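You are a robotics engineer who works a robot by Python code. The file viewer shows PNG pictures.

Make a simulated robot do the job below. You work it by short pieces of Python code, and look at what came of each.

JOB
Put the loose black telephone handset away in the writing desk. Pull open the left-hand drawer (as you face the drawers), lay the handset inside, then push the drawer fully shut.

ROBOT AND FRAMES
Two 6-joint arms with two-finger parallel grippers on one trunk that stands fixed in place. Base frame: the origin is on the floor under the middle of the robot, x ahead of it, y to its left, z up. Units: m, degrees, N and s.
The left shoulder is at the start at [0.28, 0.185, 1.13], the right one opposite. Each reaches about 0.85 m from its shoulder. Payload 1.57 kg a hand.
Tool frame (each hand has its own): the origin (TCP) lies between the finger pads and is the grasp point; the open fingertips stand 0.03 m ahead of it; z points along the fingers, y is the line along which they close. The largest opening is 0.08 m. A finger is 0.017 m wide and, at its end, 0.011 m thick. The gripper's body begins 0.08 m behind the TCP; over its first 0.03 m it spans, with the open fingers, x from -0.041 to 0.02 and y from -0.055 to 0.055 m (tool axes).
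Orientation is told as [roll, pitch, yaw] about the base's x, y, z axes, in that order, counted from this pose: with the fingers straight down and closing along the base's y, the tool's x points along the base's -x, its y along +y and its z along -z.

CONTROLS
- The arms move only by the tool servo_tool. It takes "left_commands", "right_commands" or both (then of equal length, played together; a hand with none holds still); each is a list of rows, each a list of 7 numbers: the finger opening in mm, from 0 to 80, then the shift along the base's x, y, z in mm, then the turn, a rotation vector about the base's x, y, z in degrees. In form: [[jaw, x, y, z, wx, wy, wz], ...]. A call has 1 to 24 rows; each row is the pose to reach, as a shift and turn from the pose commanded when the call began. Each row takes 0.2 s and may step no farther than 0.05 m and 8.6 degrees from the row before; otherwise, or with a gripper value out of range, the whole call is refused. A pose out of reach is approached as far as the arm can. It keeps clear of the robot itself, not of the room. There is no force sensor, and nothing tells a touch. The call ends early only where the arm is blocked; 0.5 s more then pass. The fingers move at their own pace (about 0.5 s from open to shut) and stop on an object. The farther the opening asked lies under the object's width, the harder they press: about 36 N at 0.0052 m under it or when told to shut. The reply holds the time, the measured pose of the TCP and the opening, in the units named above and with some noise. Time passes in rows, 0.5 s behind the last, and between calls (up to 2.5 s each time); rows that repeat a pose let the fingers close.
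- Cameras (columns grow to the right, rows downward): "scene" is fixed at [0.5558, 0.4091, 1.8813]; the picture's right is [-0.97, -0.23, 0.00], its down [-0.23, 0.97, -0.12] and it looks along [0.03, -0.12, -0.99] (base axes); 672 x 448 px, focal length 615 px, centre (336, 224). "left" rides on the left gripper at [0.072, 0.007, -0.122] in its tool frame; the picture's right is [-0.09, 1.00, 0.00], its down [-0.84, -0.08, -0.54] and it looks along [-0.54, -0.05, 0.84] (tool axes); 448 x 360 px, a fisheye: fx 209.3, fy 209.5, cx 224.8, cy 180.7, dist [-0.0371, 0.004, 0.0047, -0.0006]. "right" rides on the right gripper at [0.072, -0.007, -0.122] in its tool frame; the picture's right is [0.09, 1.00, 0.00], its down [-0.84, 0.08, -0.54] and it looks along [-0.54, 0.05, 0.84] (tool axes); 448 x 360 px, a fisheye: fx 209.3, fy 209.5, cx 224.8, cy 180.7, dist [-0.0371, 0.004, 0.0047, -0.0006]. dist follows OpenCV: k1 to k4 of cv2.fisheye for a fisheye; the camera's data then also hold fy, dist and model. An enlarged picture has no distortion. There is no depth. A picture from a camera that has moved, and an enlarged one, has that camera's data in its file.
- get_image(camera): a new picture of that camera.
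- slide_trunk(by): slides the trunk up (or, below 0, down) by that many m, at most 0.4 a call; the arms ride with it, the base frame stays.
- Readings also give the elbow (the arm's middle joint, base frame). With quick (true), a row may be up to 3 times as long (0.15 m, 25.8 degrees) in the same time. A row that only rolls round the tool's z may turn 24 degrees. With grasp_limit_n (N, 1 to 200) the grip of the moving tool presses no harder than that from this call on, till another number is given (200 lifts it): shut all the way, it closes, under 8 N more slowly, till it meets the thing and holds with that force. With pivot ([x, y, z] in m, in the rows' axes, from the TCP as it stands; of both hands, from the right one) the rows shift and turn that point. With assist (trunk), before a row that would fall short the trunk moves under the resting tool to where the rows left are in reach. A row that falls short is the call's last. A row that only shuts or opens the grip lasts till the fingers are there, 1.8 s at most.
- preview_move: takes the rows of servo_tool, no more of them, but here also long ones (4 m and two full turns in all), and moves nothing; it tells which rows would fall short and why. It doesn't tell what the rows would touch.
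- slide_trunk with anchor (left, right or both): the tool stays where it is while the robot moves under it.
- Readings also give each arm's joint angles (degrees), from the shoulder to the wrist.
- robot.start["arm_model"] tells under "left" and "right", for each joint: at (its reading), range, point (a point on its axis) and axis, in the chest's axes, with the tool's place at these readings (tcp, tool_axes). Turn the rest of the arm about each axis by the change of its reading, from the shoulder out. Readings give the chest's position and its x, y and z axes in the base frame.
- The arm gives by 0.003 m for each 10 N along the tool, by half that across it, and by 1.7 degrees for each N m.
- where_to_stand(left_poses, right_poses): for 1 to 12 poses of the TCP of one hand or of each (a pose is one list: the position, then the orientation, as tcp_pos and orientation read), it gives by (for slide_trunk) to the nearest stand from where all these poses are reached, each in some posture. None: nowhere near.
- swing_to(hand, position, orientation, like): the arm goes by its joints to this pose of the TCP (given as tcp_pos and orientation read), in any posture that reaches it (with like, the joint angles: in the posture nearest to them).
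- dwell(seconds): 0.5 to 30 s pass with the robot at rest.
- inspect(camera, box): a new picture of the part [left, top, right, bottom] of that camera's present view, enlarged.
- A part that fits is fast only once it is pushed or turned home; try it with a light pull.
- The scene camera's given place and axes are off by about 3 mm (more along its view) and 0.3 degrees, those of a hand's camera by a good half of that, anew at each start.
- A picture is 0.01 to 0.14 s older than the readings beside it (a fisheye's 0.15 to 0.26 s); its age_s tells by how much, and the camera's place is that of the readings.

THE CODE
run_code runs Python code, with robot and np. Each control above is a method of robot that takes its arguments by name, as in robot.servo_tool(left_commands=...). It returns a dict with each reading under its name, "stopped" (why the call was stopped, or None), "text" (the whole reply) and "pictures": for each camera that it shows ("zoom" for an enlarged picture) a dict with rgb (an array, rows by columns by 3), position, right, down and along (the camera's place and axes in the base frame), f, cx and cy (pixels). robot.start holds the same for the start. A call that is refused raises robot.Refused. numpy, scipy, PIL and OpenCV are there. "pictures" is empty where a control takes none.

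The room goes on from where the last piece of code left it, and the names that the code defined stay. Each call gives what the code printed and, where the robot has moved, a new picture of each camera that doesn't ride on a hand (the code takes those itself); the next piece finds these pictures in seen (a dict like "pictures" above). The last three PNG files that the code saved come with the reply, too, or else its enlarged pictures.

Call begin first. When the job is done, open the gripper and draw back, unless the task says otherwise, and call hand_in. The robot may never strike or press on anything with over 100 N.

Request:
begin()

```text
The code runs in /workdir/runs/start0.
time: 0.0
left_tcp_pos: [0.4238, 0.4372, 1.0713]
left_orientation: [0.0, 0.0, 0.0]
left_gripper_width: 0.0797
left_joint angles: [60.2, 1.7, 0.0, 128.6, 0.0, 49.7, -60.2]
left_elbow: [0.3021, 0.2231, 1.4549]
right_tcp_pos: [0.5647, 0.0335, 1.0262]
right_orientation: [0.0, -0.1, 0.0]
right_gripper_width: 0.08
right_joint angles: [-37.4, 16.7, 0.0, 118.7, 0.0, 44.5, 37.4]
right_elbow: [0.3827, -0.1082, 1.4357]
trunk travel left (down, up): [-0.725, 0.265]
chest position: [0.2816, 0.0, 1.1287]
chest axes: [[1.0, 0.0, -0.0001], [0.0, 1.0, -0.0001], [0.0001, 0.0001, 1.0]]
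at 0 s; pictures: scene
```

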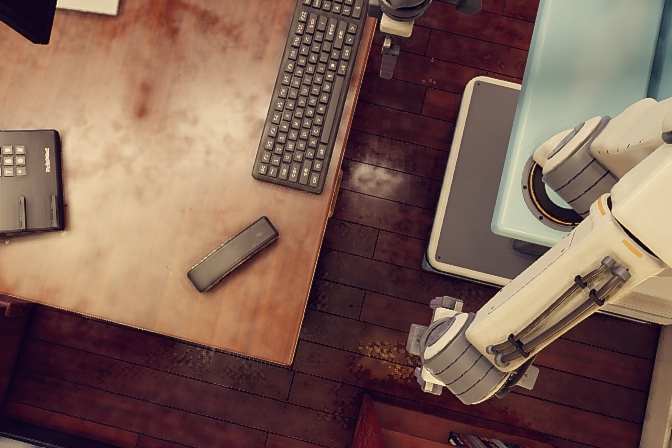

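```python
import numpy as np, json
from PIL import Image
print({k:v for k,v in robot.start.items() if k not in('pictures','text')})
p=robot.start['pictures']['scene']
print({k:v for k,v in p.items() if k!='rgb'})
for c in ['left','right']:
    r=robot.get_image(camera=c)
    p=r['pictures'][c]
    print({k:v for k,v in p.items() if k!='rgb'})
    Image.fromarray(p['rgb']).resize((896,720),Image.LANCZOS).save(f'{c}.png')
```

```text
{'stopped': None, 'time': 0.0, 'left_tcp_pos': [0.4238, 0.4372, 1.0713], 'left_orientation': [0.0, 0.0, 0.0], 'left_gripper_width': 0.0797, 'left_joint angles': [60.2, 1.7, 0.0, 128.6, 0.0, 49.7, -60.2], 'left_elbow': [0.3021, 0.2231, 1.4549], 'right_tcp_pos': [0.5647, 0.0335, 1.0262], 'right_orientation': [0.0, -0.1, 0.0], 'right_gripper_width': 0.08, 'right_joint angles': [-37.4, 16.7, 0.0, 118.7, 0.0, 44.5, 37.4], 'right_elbow': [0.3827, -0.1082, 1.4357], 'trunk travel left (down, up)': [-0.725, 0.265], 'chest position': [0.2816, 0.0, 1.1287], 'chest axes': [[1.0, 0.0, -0.0001], [0.0, 1.0, -0.0001], [0.0001, 0.0001, 1.0]], 'arm_model': {'left': {'at': [60.17, 1.67, 0.0, 128.58, -0.01, 49.74, -60.16], 'range': [[-112.0, 112.0], [-18.0, 155.0], [0.0, 0.0], [2.0, 147.0], [-164.0, 164.0], [-115.0, 115.0], [-172.0, 172.0]], 'point': [[-0.0001, 0.1849, -0.0999], [-0.0001, 0.1849, 0.0001], [0.0013, 0.1874, 0.0987], [0.0223, 0.224, 0.3276], [0.0691, 0.3057, 0.2944], [0.1444, 0.4368, 0.1663], [0.1444, 0.4369, 0.0963]], 'axis': [[-0.0001, -0.0001, 1.0], [-0.8675, 0.4974, 0.0], [0.0, 0.0, 0.0], [-0.8675, 0.4974, 0.0], [-0.3797, -0.6621, 0.6462], [-0.8675, 0.4975, 0.0001], [0.0, -0.0001, 1.0]], 'slides': [False, False, False, False, False, False, False], 'tcp': [0.1444, 0.4369, -0.0587], 'tool_axes': [[-1.0, 0.0, 0.0], [0.0, 1.0, 0.0001], [0.0, 0.0001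, -1.0]]}, 'right': {'at': [-37.38, 16.73, 0.0, 118.74, -0.01, 44.52, 37.38], 'range': [[-112.0, 112.0], [-18.0, 155.0], [0.0, 0.0], [2.0, 147.0], [-164.0, 164.0], [-115.0, 115.0], [-172.0, 172.0]], 'point': [[-0.0001, -0.1851, -0.0999], [-0.0001, -0.1851, 0.0001], [0.0225, -0.1678, 0.0945], [0.1021, -0.107, 0.3046], [0.1741, -0.052, 0.263], [0.2846, 0.0324, 0.1218], [0.2846, 0.0324, 0.0518]], 'axis': [[0.0001, 0.0001, -1.0], [-0.6071, 0.7946, 0.0], [0.0, 0.0, 0.0], [-0.6071, 0.7946, 0.0], [0.5573, 0.4258, -0.7129], [-0.6071, 0.7946, -0.0001], [0.0002, 0.0001, -1.0]], 'slides': [False, False, False, False, False, False, False], 'tcp': [0.2846, 0.0324, -0.1032], 'tool_axes': [[-1.0, -0.0001, -0.0002], [-0.0001, 1.0, 0.0001], [0.0002, 0.0001, -1.0]]}}}
{'position': array([0.5558, 0.4091, 1.8813]), 'right': array([-0.9723, -0.2339,  0.    ]), 'down': array([-0.2322,  0.9653, -0.1199]), 'along': array([ 0.028 , -0.1166, -0.9928]), 'f': 615.4, 'cx': 336.0, 'cy': 224.0, 'age_s': 0.073}
{'position': array([0.3523, 0.4455, 1.193 ]), 'right': array([9.290e-02, 9.957e-01, 1.000e-04]), 'down': array([ 0.837 , -0.0782,  0.5415]), 'along': array([ 0.5392, -0.0502, -0.8407]), 'f': 209.3, 'cx': 224.8, 'cy': 180.7, 'fy': 209.5, 'dist': array([-0.0371,  0.004 ,  0.0047, -0.0006]), 'model': 'fisheye', 'age_s': 0.234}
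{'position': array([0.4922, 0.0252, 1.1495]), 'right': array([-9.040e-02,  9.959e-01, -4.000e-04]), 'down': array([0.8368, 0.0762, 0.5421]), 'along': array([ 0.5399,  0.0487, -0.8403]), 'f': 209.3, 'cx': 224.8, 'cy': 180.7, 'fy': 209.5, 'dist': array([-0.0371,  0.004 ,  0.0047, -0.0006]), 'model': 'fisheye', 'age_s': 0.239}
at 0 s; pictures: left.png, right.png
```

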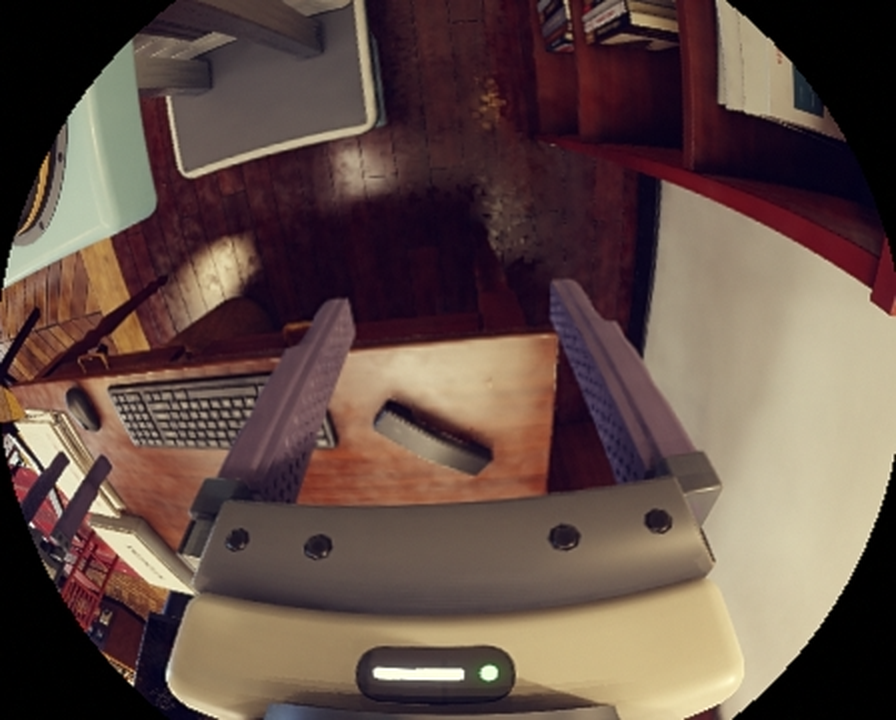

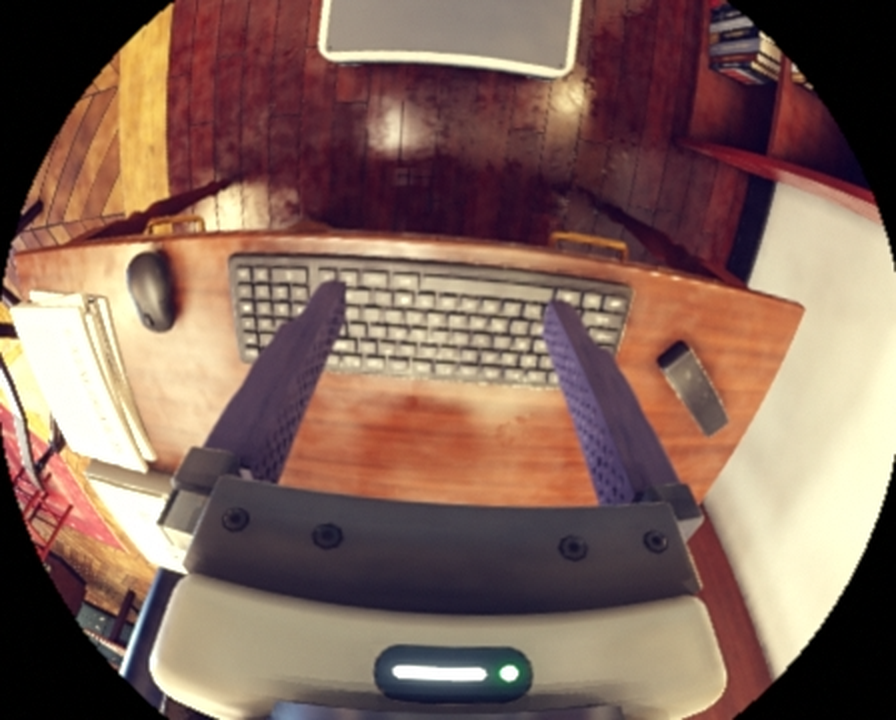

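```python
import cv2
from scipy.spatial.transform import Rotation as R
def ray(p,u,v):
    if p.get('model')=='fisheye':
        K=np.array([[p['f'],0,p['cx']],[0,p['fy'],p['cy']],[0,0,1.]])
        x=(u-p['cx'])/p['f']; y=(v-p['cy'])/p['fy']
        td=np.hypot(x,y); k=p['dist']; th=td
        for i in range(20):
            f=th*(1+k[0]*th**2+k[1]*th**4+k[2]*th**6+k[3]*th**8)-td
            df=1+3*k[0]*th**2+5*k[1]*th**4+7*k[2]*th**6+9*k[3]*th**8
            th-=f/df
        s=np.sin(th)/max(td,1e-9)
        d=np.array([x*s,y*s,np.cos(th)])
    else:
        d=np.array([(u-p['cx'])/p['f'],(v-p['cy'])/p.get('fy',p['f']),1.])
    d=d[0]*np.array(p['right'])+d[1]*np.array(p['down'])+d[2]*np.array(p['along'])
    return np.array(p['position']),d/np.linalg.norm(d)
def proj(p,X):
    d=np.array(X)-np.array(p['position'])
    x,y,z=d@p['right'],d@p['down'],d@p['along']
    if p.get('model')=='fisheye':
        r=np.hypot(x,y); th=np.arctan2(r,z);k=p['dist']
        td=th*(1+k[0]*th**2+k[1]*th**4+k[2]*th**6+k[3]*th**8)
        return np.array([p['cx']+p['f']*td*x/r,p['cy']+p['fy']*td*y/r])
    return np.array([p['cx']+p['f']*x/z,p['cy']+p.get('fy',p['f'])*y/z])
def onplane(p,u,v,val,ax=2):
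    o,d=ray(p,u,v); return o+d*(val-o[ax])/d[ax]
def tri(*obs):
    A=np.zeros((3,3));b=np.zeros(3);rs=[]
    for p,u,v in obs:
        o,d=ray(p,u,v);M=np.eye(3)-np.outer(d,d);A+=M;b+=M@o;rs.append((o,M))
    X=np.linalg.solve(A,b)
    return X,[round(float(np.linalg.norm(M@(X-o))),4) for o,M in rs]
np.set_printoptions(precision=4,suppress=True)
S0=robot.start['pictures']['scene']
L0=robot.get_image(camera='left')['pictures']['left']
R0=robot.get_image(camera='right')['pictures']['right']
print('corner',tri((S0,291,365),(L0,279,166.5),(R0,402,154)))
print('kb corner',tri((S0,321,194),(R0,315.5,143)))
z1=robot.inspect(camera='scene',box=[170,140,370,320])['pictures']['zoom']
z2=robot.inspect(camera='right',box=[250,90,380,230])['pictures']['zoom']
z3=robot.inspect(camera='left',box=[130,140,290,250])['pictures']['zoom']
for z in (z1,z2,z3): print(z['rgb'].shape,{k:v for k,v in z.items() if k!='rgb'})
```

```text
corner (array([0.6096, 0.5502, 0.747 ]), [0.0064, 0.007, 0.004])
kb corner (array([0.6273, 0.2303, 0.7647]), [0.0002, 0.0002])
(448, 672, 3) {'position': array([0.5558, 0.4091, 1.8813]), 'right': array([-0.9723, -0.2339,  0.    ]), 'down': array([-0.2322,  0.9653, -0.1199]), 'along': array([ 0.028 , -0.1166, -0.9928]), 'f': 1531.7, 'cx': 500.3, 'cy': 209.1, 'age_s': 0.073}
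(448, 448, 3) {'position': array([0.4922, 0.0252, 1.1495]), 'right': array([-0.0904,  0.9959, -0.0004]), 'down': array([0.8368, 0.0762, 0.5421]), 'along': array([ 0.5399,  0.0487, -0.8403]), 'f': 485.1, 'cx': -59.0, 'cy': 297.0, 'age_s': 0.239}
(448, 448, 3) {'position': array([0.3523, 0.4455, 1.193 ]), 'right': array([0.0929, 0.9957, 0.0001]), 'down': array([ 0.837 , -0.0782,  0.5415]), 'along': array([ 0.5392, -0.0502, -0.8407]), 'f': 525.8, 'cx': 270.3, 'cy': 181.2, 'age_s': 0.234}
at 0 s; pictures: 006_zoom.png, 007_zoom.png, 008_zoom.png
```

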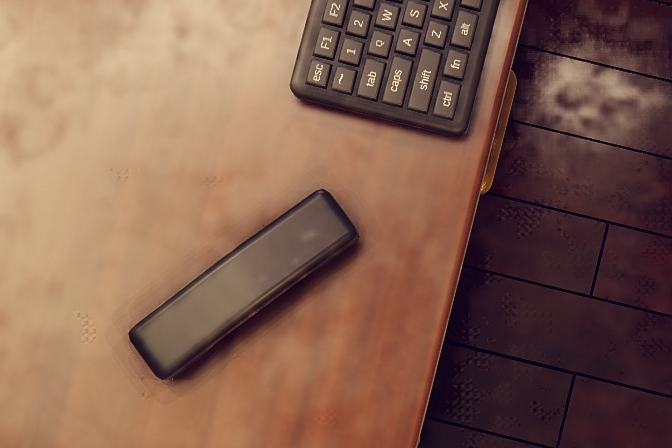

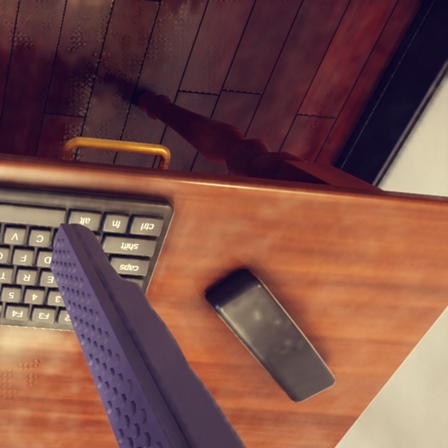

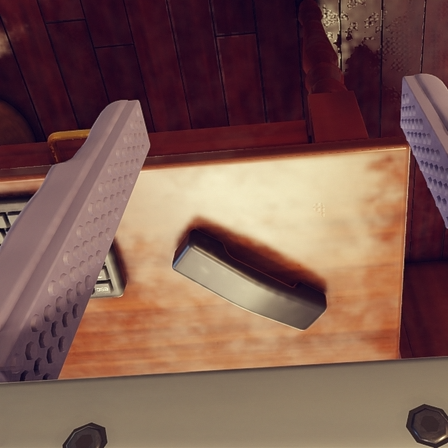

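```python
RD=np.diag([-1.,1,-1])
def Rof(o): return R.from_euler('xyz',o,degrees=True).as_matrix()@RD
def eul(M): return R.from_matrix(M@RD).as_euler('xyz',degrees=True)
def frame(z,y):
    z=np.array(z,float);z/=np.linalg.norm(z);y=np.array(y,float);y-=z*(y@z);y/=np.linalg.norm(y)
    return np.column_stack([np.cross(y,z),y,z])
ST=dict(robot.start)
JAW={'left':80,'right':80}
def upd(r):
    for k,v in r.items():
        if k not in('pictures','text'): ST[k]=v
    return r
def pose(h): return np.array(ST[h+'_tcp_pos']),Rof(ST[h+'_orientation'])
def show(h):
    print(h,ST['time'],ST[h+'_tcp_pos'],ST[h+'_orientation'],'w',ST[h+'_gripper_width'],'q',ST[h+'_joint angles'],'elb',ST[h+'_elbow'],'chest',ST['chest position'],'stop',ST['stopped'])
def rows_to(h,P,M,jaw,step=0.03,astep=6):
    p0,M0=pose(h)
    d=(np.array(P)-p0); w=R.from_matrix(M@M0.T).as_rotvec(degrees=True)
    n=int(max(1,np.ceil(np.linalg.norm(d)/step),np.ceil(np.linalg.norm(w)/astep)))
    return d,w,n
def move(h,P,M=None,jaw=None,step=0.03,astep=6,**kw):
    if jaw is None: jaw=JAW[h]
    JAW[h]=jaw
    keep=M is None
    if keep: M=pose(h)[1]
    d,w,n=rows_to(h,P,M,jaw,step,astep)
    done=0
    while done<n:
        m=min(24,n-done)
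        rows=[[jaw,*(d*1000*(i+1)/n),*(w*(i+1)/n)] for i in range(m)]
        rows=[[float(x) for x in r] for r in rows]
        r=upd(robot.servo_tool(**{h+'_commands':rows},**kw)); done+=m
        if r['stopped']: print('STOPPED',r['stopped'],r['text']);break
    show(h); return r
def rel(h,d,**kw): return move(h,pose(h)[0]+np.array(d),**kw)
def prev(h,P,M):
    d,w,n=rows_to(h,P,M,80)
    n=min(n,24)
    rows=[[float(x) for x in [JAW[h],*(d*1000*(i+1)/n),*(w*(i+1)/n)]] for i in range(n)]
    print(robot.preview_move(**{h+'_commands':rows})['text'])
def pic(c,name=None,s=2):
    r=robot.get_image(camera=c);p=r['pictures'][c]
    im=Image.fromarray(p['rgb']); im.resize((im.width*s,im.height*s),Image.LANCZOS).save(name or c+'.png'); return p
print('handle L end',tri((z1,484,190),(z2,167,150)))
print('handle R end',tri((z1,515,76),(z2,70,143),(z3,50,137)))
for pit in (0,20,35,50):
  for yaw in (0,-30):
    for sg in (1,-1):
        zt=R.from_euler('z',yaw,degrees=True).apply([np.cos(np.radians(pit)),0,-np.sin(np.radians(pit))])
        yt=sg*R.from_euler('z',yaw,degrees=True).apply([np.sin(np.radians(pit)),0,np.cos(np.radians(pit))])
        o=eul(frame(zt,yt))
        r=robot.where_to_stand(left_poses=[[x,0.22,0.68,*map(float,o)] for x in (0.59,0.5,0.40)])
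        print(pit,yaw,sg,o,r['text'])
```

```text
handle L end (array([0.6065, 0.2556, 0.6769]), [0.0006, 0.0006])
handle R end (array([0.6089, 0.1635, 0.6627]), [0.0076, 0.0035, 0.0058])
0 0 1 [ 90.   0. -90.] by: None
0 0 -1 [-90.   0.  90.] by: None
0 -30 1 [  90.    0. -120.] by: None
0 -30 -1 [-90.   0.  60.] by: None
20 0 1 [ 70.   0. -90.] by: None
20 0 -1 [-70.   0.  90.] by: None
20 -30 1 [  70.    0. -120.] by: None
20 -30 -1 [-70.   0.  60.] by: None
35 0 1 [ 55.   0. -90.] by: 0.2
35 0 -1 [-55.   0.  90.] by: 0.2
35 -30 1 [  55.    0. -120.] by: 0.0
35 -30 -1 [-55.   0.  60.] by: 0.0
50 0 1 [ 40.   0. -90.] by: 0.0
50 0 -1 [-40.   0.  90.] by: 0.0
50 -30 1 [  40.    0. -120.] by: 0.0
50 -30 -1 [-40.   0.  60.] by: 0.0
at 0 s; pictures: scene
```

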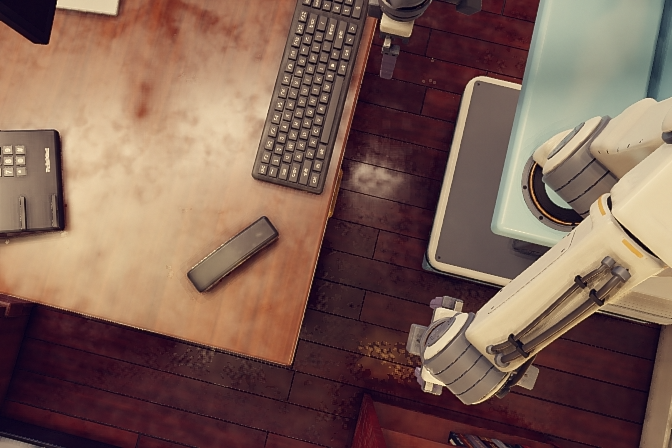

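```python
M=Rof([0,-35,-15])
prev('left',[0.47,0.36,0.78],M)
```

```text
left hand would fall short: row 6, 7, 8, 9, 10, 11 (row 6: joint 3 at its end (1 is at the shoulder); short by 0.01 m and 1.0 degrees; another posture of the arm reaches the last pose; with assist the robot looks for a place from which the rows are in reach)
at 0 s; pictures: scene
```

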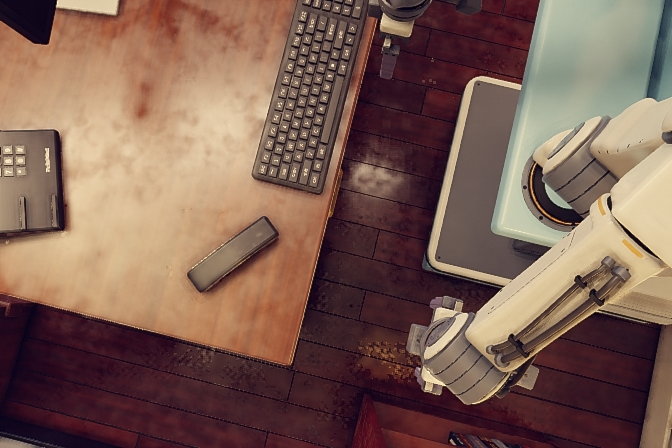

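```python
from scipy.optimize import least_squares
AM=robot.start['arm_model']
def fk(h,q,chest=None,allp=False):
    m=AM[h]; c=np.array(ST['chest position'] if chest is None else chest)
    Rm=np.eye(3);t=np.zeros(3);pts=[]
    for i in range(7):
        a=np.array(m['axis'][i]);p=np.array(m['point'][i]);pts.append(Rm@p+t+c)
        if np.linalg.norm(a)<.5: continue
        Ri=R.from_rotvec(a/np.linalg.norm(a)*np.radians(q[i]-m['at'][i])).as_matrix()
        t=t+Rm@(p-Ri@p);Rm=Rm@Ri
    P=Rm@np.array(m['tcp'])+t+c; M=Rm@np.array(m['tool_axes']).T
    return (P,M,pts) if allp else (P,M)
IDX=[0,1,3,4,5,6]
def ik(h,P,M,q0,chest=None):
    rg=np.array(AM[h]['range'])[IDX]
    def f(x):
        q=np.zeros(7);q[IDX]=x;p,m=fk(h,q,chest)
        return np.r_[(p-P)*1000,R.from_matrix(m@M.T).as_rotvec(degrees=True)*3]
    s=least_squares(f,np.clip(np.array(q0,float)[IDX],rg[:,0]+.01,rg[:,1]-.01),bounds=(rg[:,0],rg[:,1]),max_nfev=60)
    q=np.zeros(7);q[IDX]=s.x
    return q,np.linalg.norm(s.fun)
def path(h,wps,q0=None,chest=None,n=4,start=None):
    q=np.array(ST[h+'_joint angles'] if q0 is None else q0); p0,M0=pose(h) if start is None else start
    for P,M in wps:
        P=np.array(P);w=R.from_matrix(M@M0.T).as_rotvec()
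        for i in range(1,n+1):
            p=p0+(P-p0)*i/n; m=R.from_rotvec(w*i/n).as_matrix()@M0
            q,e=ik(h,p,m,q,chest); pts=fk(h,q,chest,True)[2]
            print(p,np.round(q).astype(int),'err %.1f'%e,'elb',pts[3].round(2),'wr',pts[5].round(2))
        p0,M0=P,M
    return q
path('left',[([0.47,0.44,0.76],Rof([0,-35,-20]))],n=6)
```

```text
[0.4315 0.4377 1.0194] [ 64   8   0 134   9  37 -74] err 0.0 elb [0.32 0.26 1.45] wr [0.41 0.44 1.24]
[0.4392 0.4381 0.9675] [ 67  16   0 138  27  26 -97] err 0.0 elb [0.33 0.3  1.43] wr [0.39 0.45 1.19]
[0.4469 0.4386 0.9156] [  70   27    0  138   56   21 -133] err 0.0 elb [0.34 0.36 1.4 ] wr [0.38 0.46 1.13]
[0.4546 0.4391 0.8638] [  73   40    0  136   82   24 -167] err 0.0 elb [0.35 0.41 1.36] wr [0.37 0.46 1.07]
[0.4623 0.4395 0.8119] [  75   52    0  128   81   29 -172] err 11.1 elb [0.36 0.46 1.3 ] wr [0.37 0.49 1.01]
[0.47 0.44 0.76] [  76   64    0  118   76   34 -172] err 21.2 elb [0.36 0.49 1.24] wr [0.36 0.51 0.95]
at 0 s; pictures: none, as the robot has not moved
```

```python
print('right');path('right',[([0.49,-0.08,1.0],Rof([0,-10,45])),([0.49,-0.06,0.78],Rof([0,-45,80]))],n=3)
print('left');q=path('left',[([0.47,0.35,0.95],Rof([0,0,-45])),([0.49,0.27,0.78],Rof([40,0,-90]))],n=3)
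for dz in (0,0.15):
  for o in ([40,0,-90],[50,0,-90],[50,0,-105]):
    print(dz,o)
    path('left',[([0.40,0.21,0.675],Rof(o))],q0=[10,60,0,100,0,-30,-90],chest=np.array([0.2816,0,1.1287+dz]),start=(np.array([0.64,0.21,0.675]),Rof(o)),n=4)
```

```text
right
[ 0.5398 -0.0043  1.0175] [-35  10   0 131  -1  35  21] err 0.0 elb [ 0.36 -0.13  1.45] wr [ 0.53 -0.01  1.24]
[ 0.5149 -0.0422  1.0087] [-31   4   0 143   2  27  -1] err 0.0 elb [ 0.33 -0.16  1.45] wr [ 0.49 -0.06  1.23]
[ 0.49 -0.08  1.  ] [-23   1   0 147   8  28 -29] err 18.3 elb [ 0.32 -0.17  1.46] wr [ 0.49 -0.1   1.23]
[ 0.49   -0.0733  0.9267] [ -12   21    0  147   61   19 -105] err 44.0 elb [ 0.43 -0.15  1.42] wr [ 0.52 -0.13  1.14]
[ 0.49   -0.0667  0.8533] [  -1   43    0  147  102   32 -172] err 42.0 elb [ 0.53 -0.18  1.35] wr [ 0.52 -0.18  1.05]
[ 0.49 -0.06  0.78] [   6   64    0  130   82   41 -172] err 65.6 elb [ 0.59 -0.22  1.24] wr [ 0.56 -0.21  0.95]
left
[0.4392 0.4081 1.0309] [ 55   4   0 136   0  41 -70] err 0.0 elb [0.31 0.23 1.45] wr [0.44 0.41 1.26]
[0.4546 0.3791 0.9904] [ 48   8   0 141   0  30 -78] err 0.0 elb [0.34 0.25 1.45] wr [0.45 0.38 1.22]
[0.47 0.35 0.95] [ 41  15   0 145   0  20 -86] err 0.0 elb [0.37 0.26 1.44] wr [0.47 0.35 1.18]
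[0.4767 0.3233 0.8933] [  41   28    0  147   71    6 -172] err 34.3 elb [0.42 0.31 1.4 ] wr [0.47 0.35 1.12]
[0.4833 0.2967 0.8367] [  32   35    0  144   66    4 -172] err 86.9 elb [0.46 0.3  1.38] wr [0.5  0.32 1.09]
[0.49 0.27 0.78] [  24   47    0  136   58    2 -172] err 139.8 elb [0.52 0.29 1.33] wr [0.54 0.3  1.03]
0 [40, 0, -90]
[0.58  0.21  0.675] [  9  91   0 131  -6 -82 -96] err 0.0 elb [0.6  0.24 1.09] wr [0.44 0.21 0.85]
[0.52  0.21  0.675] [  15   99    0  136  -10  -95 -102] err 0.0 elb [0.59 0.27 1.04] wr [0.38 0.21 0.85]
[0.46  0.21  0.675] [  36  109    0  139  -23 -101 -124] err 0.0 elb [0.52 0.36 0.99] wr [0.32 0.21 0.85]
[0.4   0.21  0.675] [  96  110    0  141  -39  -71 -172] err 16.8 elb [0.25 0.48 0.98] wr [0.28 0.22 0.86]
0 [50, 0, -90]
[0.58  0.21  0.675] [ 11  99   0 129  -9 -97 -98] err 0.0 elb [0.59 0.25 1.04] wr [0.41 0.21 0.82]
[0.52  0.21  0.675] [  21  107    0  132  -16 -107 -109] err 0.0 elb [0.57 0.29 1.  ] wr [0.35 0.21 0.82]
[0.46  0.21  0.675] [  76  115    0  134  -48  -86 -155] err 0.0 elb [0.35 0.46 0.96] wr [0.29 0.21 0.82]
[0.4   0.21  0.675] [ 112  108    0  135  -54  -51 -172] err 30.0 elb [0.17 0.47 1.  ] wr [0.26 0.24 0.83]
0 [50, 0, -105]
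[0.58  0.21  0.675] [  28   96    0  127  -32  -85 -118] err 0.0 elb [0.57 0.34 1.06] wr [0.41 0.25 0.82]
[0.52  0.21  0.675] [  44  103    0  131  -41  -86 -134] err 0.0 elb [0.51 0.4  1.02] wr [0.35 0.25 0.82]
[0.46  0.21  0.675] [  80  107    0  132  -56  -67 -158] err 0.0 elb [0.33 0.48 1.  ] wr [0.29 0.25 0.82]
[0.4   0.21  0.675] [ 112  104    0  132  -64  -39 -172] err 12.7 elb [0.17 0.47 1.02] wr [0.25 0.27 0.82]
0.15 [40, 0, -90]
[0.58  0.21  0.675] [  9 114   0  99  -6 -73 -95] err 0.0 elb [0.56 0.23 1.11] wr [0.44 0.21 0.85]
[0.52  0.21  0.675] [  15  120    0  103  -10  -82 -100] err 0.0 elb [0.54 0.25 1.09] wr [0.38 0.21 0.85]
[0.46  0.21  0.675] [  36  126    0  105  -23  -85 -118] err 0.0 elb [0.48 0.33 1.06] wr [0.32 0.21 0.85]
[0.4   0.21  0.675] [ 112  126    0  107  -49  -47 -169] err 10.1 elb [0.19 0.41 1.06] wr [0.27 0.22 0.85]
0.15 [50, 0, -90]
[0.58  0.21  0.675] [ 11 121   0  94  -9 -84 -96] err 0.0 elb [0.54 0.24 1.08] wr [0.41 0.21 0.82]
[0.52  0.21  0.675] [  21  126    0   97  -16  -91 -104] err 0.0 elb [0.51 0.27 1.06] wr [0.35 0.21 0.82]
[0.46  0.21  0.675] [  76  131    0   98  -51  -74 -140] err 0.0 elb [0.34 0.4  1.04] wr [0.29 0.21 0.82]
[0.4   0.21  0.675] [ 112  126    0  102  -63  -44 -158] err 29.0 elb [0.19 0.41 1.06] wr [0.26 0.23 0.84]
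0.15 [50, 0, -105]
[0.58  0.21  0.675] [  28  119    0   92  -33  -75 -111] err 0.0 elb [0.52 0.31 1.09] wr [0.41 0.25 0.82]
[0.52  0.21  0.675] [  44  123    0   96  -43  -75 -124] err 0.0 elb [0.47 0.36 1.07] wr [0.35 0.25 0.82]
[0.46  0.21  0.675] [  80  126    0   97  -63  -59 -143] err 0.0 elb [0.32 0.43 1.06] wr [0.29 0.25 0.82]
[0.4   0.21  0.675] [ 112  124    0   98  -81  -35 -150] err 12.6 elb [0.19 0.42 1.07] wr [0.25 0.27 0.83]
at 0 s; pictures: none, as the robot has not moved
```

```python
def Rg(a,b):
    a,b=np.radians([a,b])
    return frame(np.cos(b)*np.array([np.sin(a),0,-np.cos(a)])+np.sin(b)*np.array([0,-1,0]),[-np.cos(a),0,-np.sin(a)])
for dz in (0,0.1):
  for a,b in ((45,20),(55,25),(65,30)):
    M=Rg(a,b);print(dz,a,b,eul(M))
    path('left',[([0.38,0.21,0.675],M)],q0=[30,90,0,120,-30,-80,60],chest=np.array([0.2816,0,1.1287+dz]),start=(np.array([0.66,0.21,0.675]),M),n=4)
    print(robot.where_to_stand(left_poses=[[x,0.21,0.675,*map(float,eul(M))] for x in (0.6,0.5,0.45,0.40,0.36)])['text'])
```

```text
0 45 20 [-46.7808  13.9954  75.5672]
[0.59  0.21  0.675] [ 33  92   0 123 -43 -71  77] err 0.0 elb [0.56 0.36 1.08] wr [0.44 0.29 0.82]
[0.52  0.21  0.675] [ 49  97   0 129 -50 -71  61] err 0.0 elb [0.49 0.43 1.05] wr [0.37 0.29 0.82]
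[0.45  0.21  0.675] [ 79 102   0 131 -61 -55  40] err 0.0 elb [0.34 0.49 1.03] wr [0.3  0.29 0.82]
[0.38  0.21  0.675] [112 100   0 131 -71 -29  28] err 5.9 elb [0.16 0.48 1.04] wr [0.24 0.29 0.83]
by: None
0 55 25 [-57.6006  14.0285  69.0943]
[0.59  0.21  0.675] [ 40  97   0 117 -56 -75  73] err 0.0 elb [0.53 0.39 1.05] wr [0.42 0.31 0.79]
[0.52  0.21  0.675] [ 59 102   0 122 -67 -69  59] err 0.0 elb [0.44 0.46 1.03] wr [0.35 0.31 0.79]
[0.45  0.21  0.675] [ 89 104   0 123 -82 -49  48] err 0.0 elb [0.29 0.5  1.02] wr [0.28 0.31 0.79]
[0.38  0.21  0.675] [ 112  101    0  122 -106  -30   57] err 12.3 elb [0.16 0.48 1.03] wr [0.23 0.32 0.8 ]
by: None
0 65 30 [-68.0095  12.1991  62.3789]
[0.59  0.21  0.675] [ 46 102   0 109 -69 -78  71] err 0.0 elb [0.5  0.41 1.02] wr [0.41 0.32 0.76]
[0.52  0.21  0.675] [ 66 106   0 113 -82 -68  61] err 0.0 elb [0.41 0.46 1.01] wr [0.34 0.32 0.76]
[0.45  0.21  0.675] [  93  107    0  115 -102  -51   59] err 0.0 elb [0.26 0.49 1.  ] wr [0.27 0.32 0.76]
[0.38  0.21  0.675] [ 112  104    0  113 -129  -39   74] err 13.8 elb [0.17 0.47 1.01] wr [0.22 0.34 0.76]
by: None
0.1 45 20 [-46.7808  13.9954  75.5672]
[0.59  0.21  0.675] [ 33 108   0 102 -45 -67  81] err 0.0 elb [0.54 0.35 1.1 ] wr [0.44 0.29 0.82]
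[0.52  0.21  0.675] [ 49 112   0 107 -52 -66  67] err 0.0 elb [0.47 0.4  1.07] wr [0.37 0.29 0.82]
[0.45  0.21  0.675] [ 79 115   0 109 -66 -51  50] err 0.0 elb [0.33 0.46 1.06] wr [0.3  0.29 0.82]
[0.38  0.21  0.675] [112 114   0 109 -86 -28  44] err 5.9 elb [0.17 0.45 1.06] wr [0.24 0.29 0.83]
by: None
0.1 55 25 [-57.6006  14.0285  69.0943]
[0.59  0.21  0.675] [ 40 113   0  94 -58 -71  79] err 0.0 elb [0.5  0.37 1.07] wr [0.42 0.31 0.79]
[0.52  0.21  0.675] [ 59 116   0  99 -70 -65  67] err 0.0 elb [0.42 0.42 1.05] wr [0.35 0.31 0.79]
[0.45  0.21  0.675] [ 89 118   0 100 -90 -48  60] err 0.0 elb [0.28 0.46 1.04] wr [0.28 0.31 0.79]
[0.38  0.21  0.675] [ 112  116    0   99 -118  -33   71] err 12.3 elb [0.18 0.45 1.05] wr [0.23 0.32 0.8 ]
by: None
0.1 65 30 [-68.0095  12.1991  62.3789]
[0.59  0.21  0.675] [ 46 119   0  84 -71 -75  80] err 0.0 elb [0.47 0.38 1.04] wr [0.41 0.32 0.76]
[0.52  0.21  0.675] [ 66 121   0  88 -86 -67  71] err 0.0 elb [0.39 0.42 1.03] wr [0.34 0.32 0.76]
[0.45  0.21  0.675] [  93  122    0   89 -110  -53   71] err 0.0 elb [0.27 0.44 1.02] wr [0.27 0.32 0.76]
[0.38  0.21  0.675] [ 112  120    0   88 -137  -45   84] err 13.8 elb [0.18 0.43 1.03] wr [0.22 0.34 0.76]
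by: None
at 0 s; pictures: scene
```

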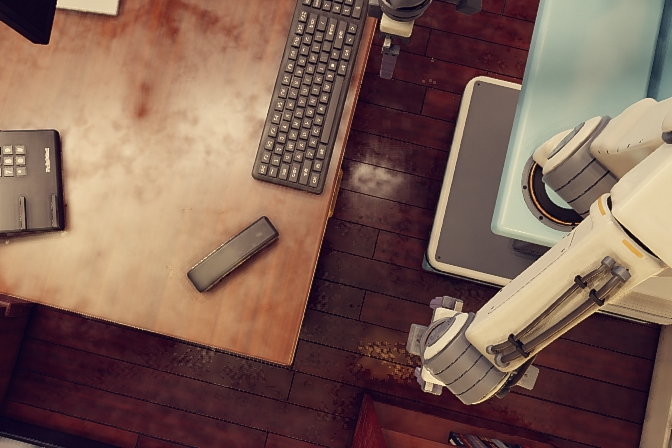

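```python
print('shelf foot',onplane(L0,270,70,0),onplane(R0,338,70,0),onplane(S0,364,394,0))
print('base corners',onplane(S0,428,262,0.25),onplane(S0,468,77,0.25),tri((S0,428,262),(R0,286,36)))
Mg=Rg(45,20)
qv,e=ik('left',np.array([0.50,0.26,0.74]),Mg,[50,90,0,130,-50,-70,60]);print(qv,e)
q0=np.array(ST['left_joint angles'])
for s in np.linspace(0,1,9):
    P,M,pts=fk('left',q0+(qv-q0)*s,allp=True);print(P,pts[3],pts[5],M[:,2])
```

```text
shelf foot [0.4107 0.6933 0.    ] [0.4051 0.6809 0.    ] [0.4084 0.6648 0.    ]
base corners [0.341  0.2591 0.25  ] [ 0.3442 -0.2632  0.25  ] (array([0.3405, 0.2607, 0.2727]), [0.0035, 0.0035])
[ 65.5807  83.0665   0.     137.731  -61.4348 -58.1957  58.7196] 1.9649025368521554e-13
[0.4259 0.437  1.0698] [0.304  0.2242 1.4563] [0.4259 0.4369 1.2948] [ 0.     -0.0001 -1.    ]
[0.4221 0.4736 1.0126] [0.3313 0.2743 1.4431] [0.433  0.4566 1.2367] [-0.0485  0.0751 -0.996 ]
[0.4234 0.4951 0.9538] [0.3559 0.3223 1.4201] [0.4342 0.4666 1.1767] [-0.048   0.1261 -0.9909]
[0.4307 0.4984 0.8943] [0.3771 0.3665 1.388 ] [0.43   0.4667 1.1171] [ 0.0031  0.1406 -0.9901]
[0.4429 0.4814 0.8372] [0.3944 0.4055 1.3476] [0.4208 0.457  1.0598] [ 0.0979  0.1081 -0.9893]
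[0.4579 0.4441 0.7877] [0.4073 0.4379 1.3005] [0.4074 0.4382 1.0068] [ 0.2243  0.0261 -0.9742]
[0.4737 0.3898 0.7519] [0.4155 0.4627 1.2479] [0.3906 0.411  0.9599] [ 0.3688 -0.0949 -0.9247]
[0.4882 0.3252 0.7352] [0.4191 0.4789 1.1915] [0.3713 0.3768 0.9204] [ 0.519  -0.2295 -0.8234]
[0.5  0.26 0.74] [0.4181 0.4859 1.1332] [0.3504 0.3369 0.8895] [ 0.6645 -0.342  -0.6645]
at 0 s; pictures: none, as the robot has not moved
```

```python
def swing(h,P,M,like):
    r=upd(robot.swing_to(hand=h,position=[float(x) for x in P],orientation=[float(x) for x in eul(M)],like=[float(x) for x in like]));show(h);return r
swing('left',[0.50,0.26,0.74],Mg,qv)
L1=pic('left');R1=pic('right')
```

```text
left 3.4 [0.5006, 0.2601, 0.7398] [-46.9, 13.9, 75.7] w 0.0797 q [65.2, 83.4, 0.0, 137.5, -61.1, -58.7, 58.8] elb [0.4207, 0.4828, 1.1317] chest [0.2816, 0.0, 1.1287] stop None
at 3 s; pictures: scene, left.png, right.png
```

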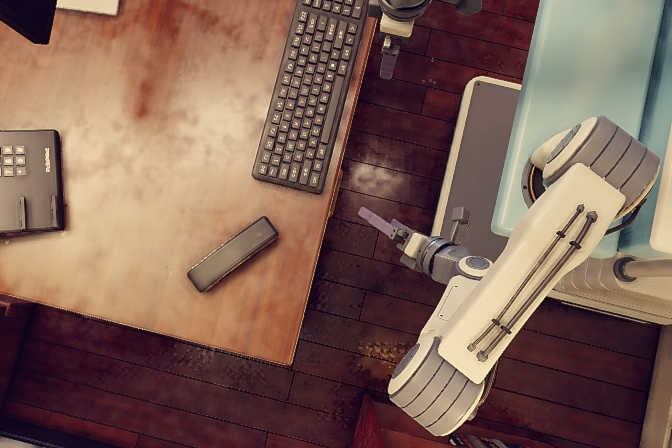

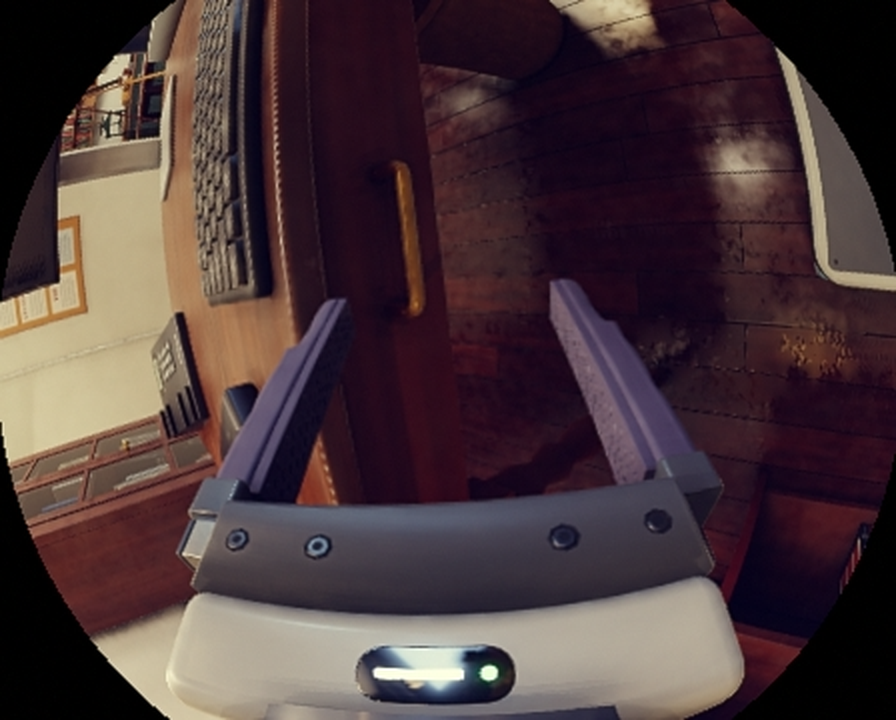

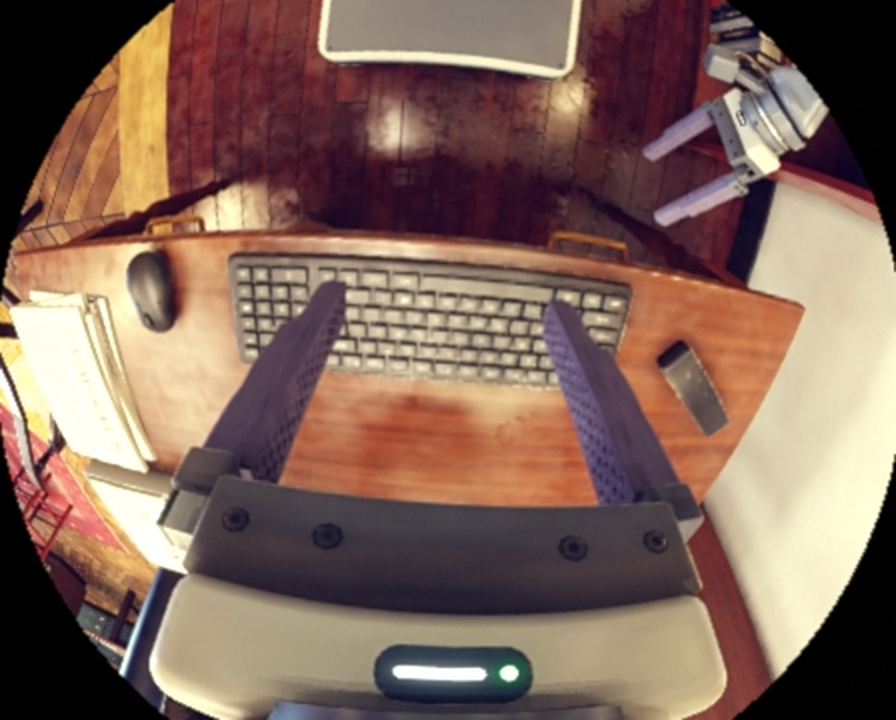

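```python
def zoom(c,box,name=None,gam=0.6,s=2):
    p=robot.inspect(camera=c,box=box)['pictures']['zoom']
    im=Image.fromarray((255*(p['rgb']/255.)**gam).astype(np.uint8))
    im.resize((im.width*s,im.height*s),Image.LANCZOS).save(name or 'z.png'); return p
za=zoom('left',[130,60,250,180],'za.png')
move('left',[0.52,0.24,0.66],Mg)
L2=pic('left')
print(proj(L2,[0.606,0.255,0.677]),proj(L2,[0.606,0.16,0.677]))
c=proj(L2,[0.606,0.21,0.677])
zb=zoom('left',[int(c[0]-70),int(c[1]-70),int(c[0]+70),int(c[1]+70)],'zb.png')
```

```text
left 4.5 [0.52, 0.2405, 0.6604] [-46.7, 14.3, 75.8] w 0.0797 q [55.7, 96.7, 0.0, 123.4, -56.2, -63.2, 63.5] elb [0.4636, 0.4505, 1.059] chest [0.2815, 0.0, 1.1287] stop None
[154.708  182.6965] [145.5929  87.0613]
at 5 s; pictures: scene, za.png, left.png, zb.png
```

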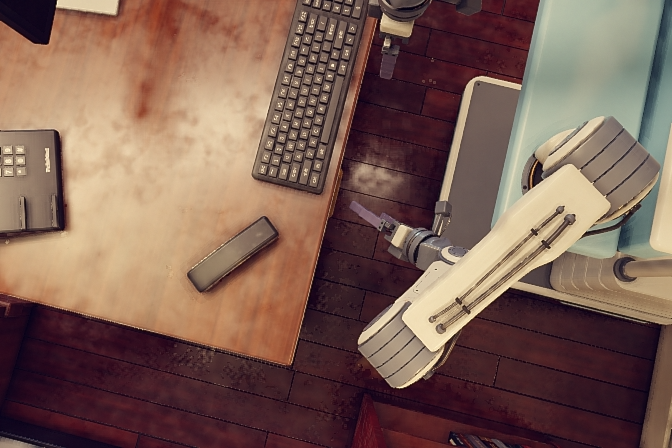

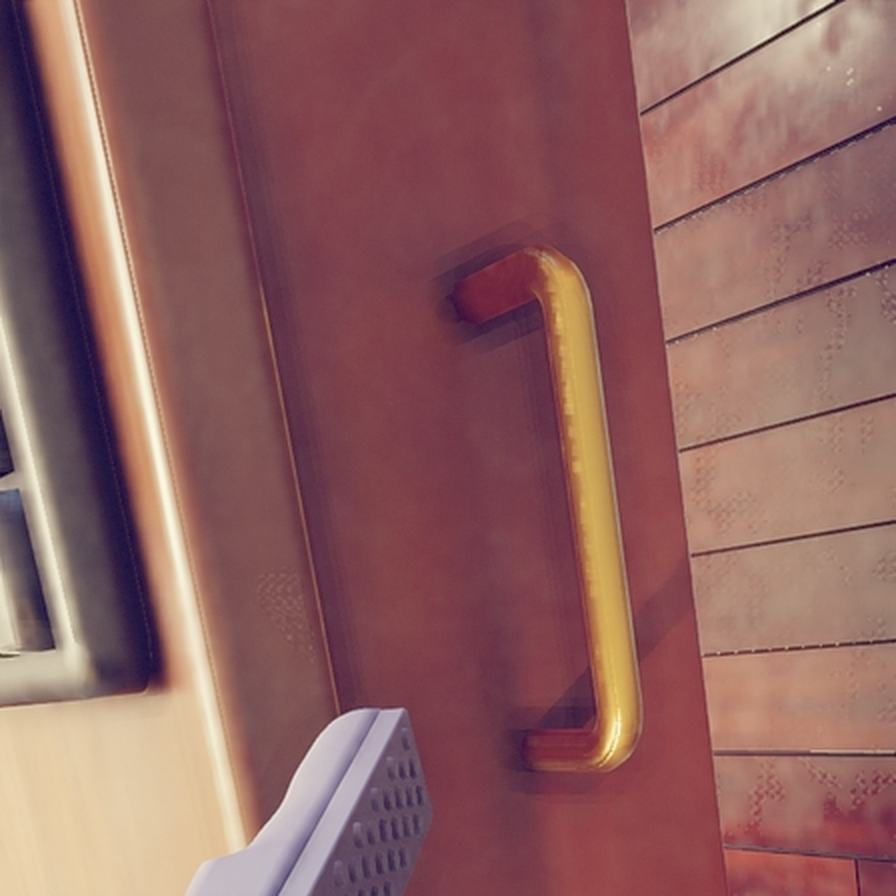

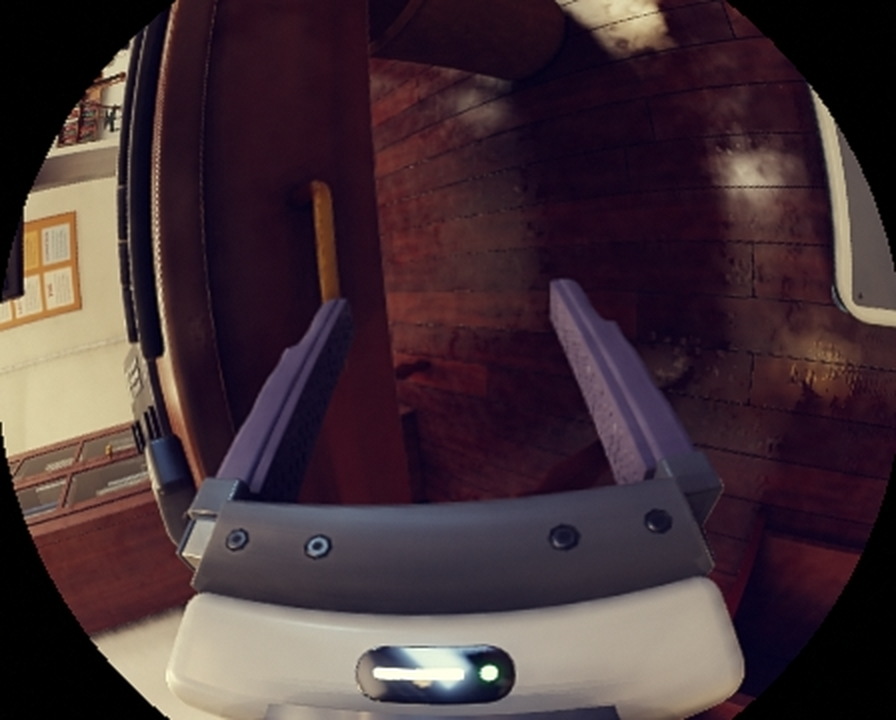

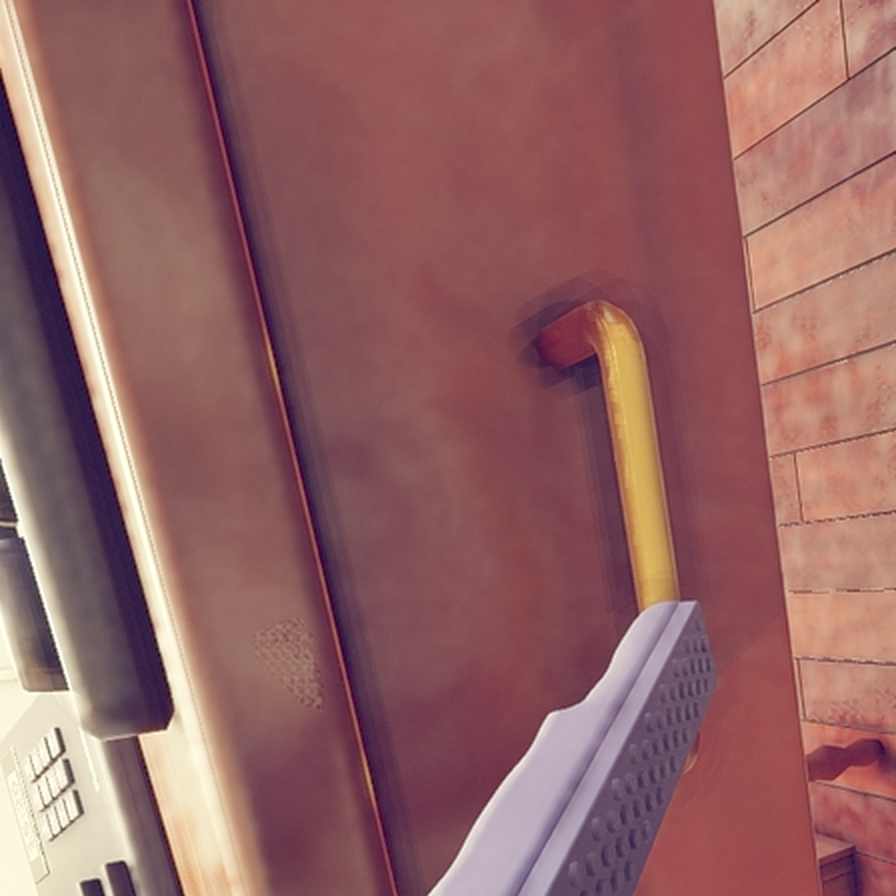

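```python
def triy(*obs):
    A=np.zeros((2,2));b=np.zeros(2);rs=[];ds=[]
    for p,u,v in obs:
        o,d=ray(p,u,v);ds.append((o,d));o=o[[0,2]];d=d[[0,2]]/np.linalg.norm(d[[0,2]]);M=np.eye(2)-np.outer(d,d);A+=M;b+=M@o;rs.append((o,M))
    X=np.linalg.solve(A,b)
    return X,[round(float(np.linalg.norm(M@(X-o))),4) for o,M in rs],[round(float((o+d*np.linalg.norm(X-o[[0,2]])/np.linalg.norm(d[[0,2]]))[1]),3) for o,d in ds]
print('bar',triy((za,595/2,500/2),(zb,645/2,500/2),(z2,118,145)))
print('bar',triy((za,595/2,500/2),(zb,645/2,500/2)))
print('foot R',tri((za,468/2,303/2),(zb,553/2,347/2)))
print('corner R',tri((za,560/2,272/2),(zb,615/2,325/2),(z2,72,144)))
print('corner L',tri((za,615/2,748/2),(z2,164,151)))
print('foot L',onplane(za,530/2,750/2,0.632,0))
print('bottom edge',triy((za,680/2,450/2),(zb,770/2,450/2)))
print('top lower edge',triy((za,290/2,450/2),(zb,292/2,450/2)))
print('top upper edge',triy((za,168/2,450/2),(zb,108/2,450/2)))
for u,v in ((523,20),(470,235),(421,440)): print(onplane(z1,u,v,0.75))
for u,v in ((375,25),(293,365)): print(onplane(S0,u,v,0.75))
for u,v in ((628,10),(680,450),(724,880)): print(onplane(za,u/2,v/2,0.625))
```

```text
bar (array([0.6116, 0.6601]), [0.0032, 0.0026, 0.0008], [0.208, 0.203, 0.213])
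bar (array([0.6369, 0.6444]), [0.0, 0.0], [0.205, 0.201])
foot R (array([0.682 , 0.1538, 0.6427]), [0.0018, 0.0018])
corner R (array([0.6136, 0.1653, 0.6614]), [0.0041, 0.0038, 0.0015])
corner L (array([0.6114, 0.2594, 0.6652]), [0.0008, 0.0008])
foot L [0.632  0.2598 0.6739]
bottom edge (array([0.6881, 0.5699]), [0.0, 0.0], [0.185, 0.182])
top lower edge (array([0.6393, 0.7167]), [0.0, 0.0], [0.195, 0.189])
top upper edge (array([0.6269, 0.7451]), [0.0, 0.0], [0.198, 0.19])
[0.6047 0.1324 0.75  ]
[0.605  0.3003 0.75  ]
[0.6043 0.455  0.75  ]
[ 0.605  -0.1169  0.75  ]
[0.6032 0.5432 0.75  ]
[0.632  0.1009 0.625 ]
[0.6272 0.1949 0.625 ]
[0.6244 0.2993 0.625 ]
at 5 s; pictures: none, as the robot has not moved
```

```python
print({k:v for k,v in zb.items() if k!='rgb'})
upd(robot.dwell(seconds=0.5));show('left')
zb2=zoom('left',[int(c[0]-70),int(c[1]-70),int(c[0]+70),int(c[1]+70)],'zb.png')
print({k:v for k,v in zb2.items() if k!='rgb'})
move('left',[0.53,0.25,0.74],Rg(25,20))
upd(robot.dwell(seconds=0.5));show('left')
L3=pic('left')
c=proj(L3,[0.61,0.21,0.665])
zc=zoom('left',[int(c[0]-60),int(c[1]-60),int(c[0]+60),int(c[1]+60)],'zc.png')
```

```text
{'position': array([0.4172, 0.2159, 0.7556]), 'right': array([-0.6831,  0.0827, -0.7256]), 'down': array([-0.1041,  0.9724,  0.2088]), 'along': array([ 0.7228,  0.2181, -0.6558]), 'f': 453.1, 'cx': 462.6, 'cy': 370.5, 'age_s': 0.225}
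left 5.0 [0.5199, 0.2403, 0.6604] [-46.6, 14.4, 75.7] w 0.0797 q [55.6, 96.6, 0.0, 123.5, -56.0, -63.2, 63.4] elb [0.4636, 0.4505, 1.059] chest [0.2816, 0.0, 1.1287] stop None
{'position': array([0.4172, 0.2157, 0.7557]), 'right': array([-0.6843,  0.0836, -0.7244]), 'down': array([-0.1033,  0.9722,  0.2098]), 'along': array([ 0.7218,  0.2184, -0.6567]), 'f': 453.1, 'cx': 462.6, 'cy': 370.5, 'age_s': 0.233}
left 6.4 [0.529, 0.2483, 0.7397] [-26.5, 17.8, 81.0] w 0.0797 q [41.3, 70.7, 0.0, 138.0, -47.5, -44.7, 83.1] elb [0.5231, 0.3953, 1.205] chest [0.2816, 0.0, 1.1287] stop None
left 6.9 [0.529, 0.2481, 0.7399] [-26.6, 17.9, 80.9] w 0.0797 q [41.3, 70.8, 0.0, 138.0, -47.5, -44.8, 83.0] elb [0.5231, 0.3953, 1.205] chest [0.2816, 0.0, 1.1287] stop None
at 7 s; pictures: scene, zb.png, left.png, zc.png
```

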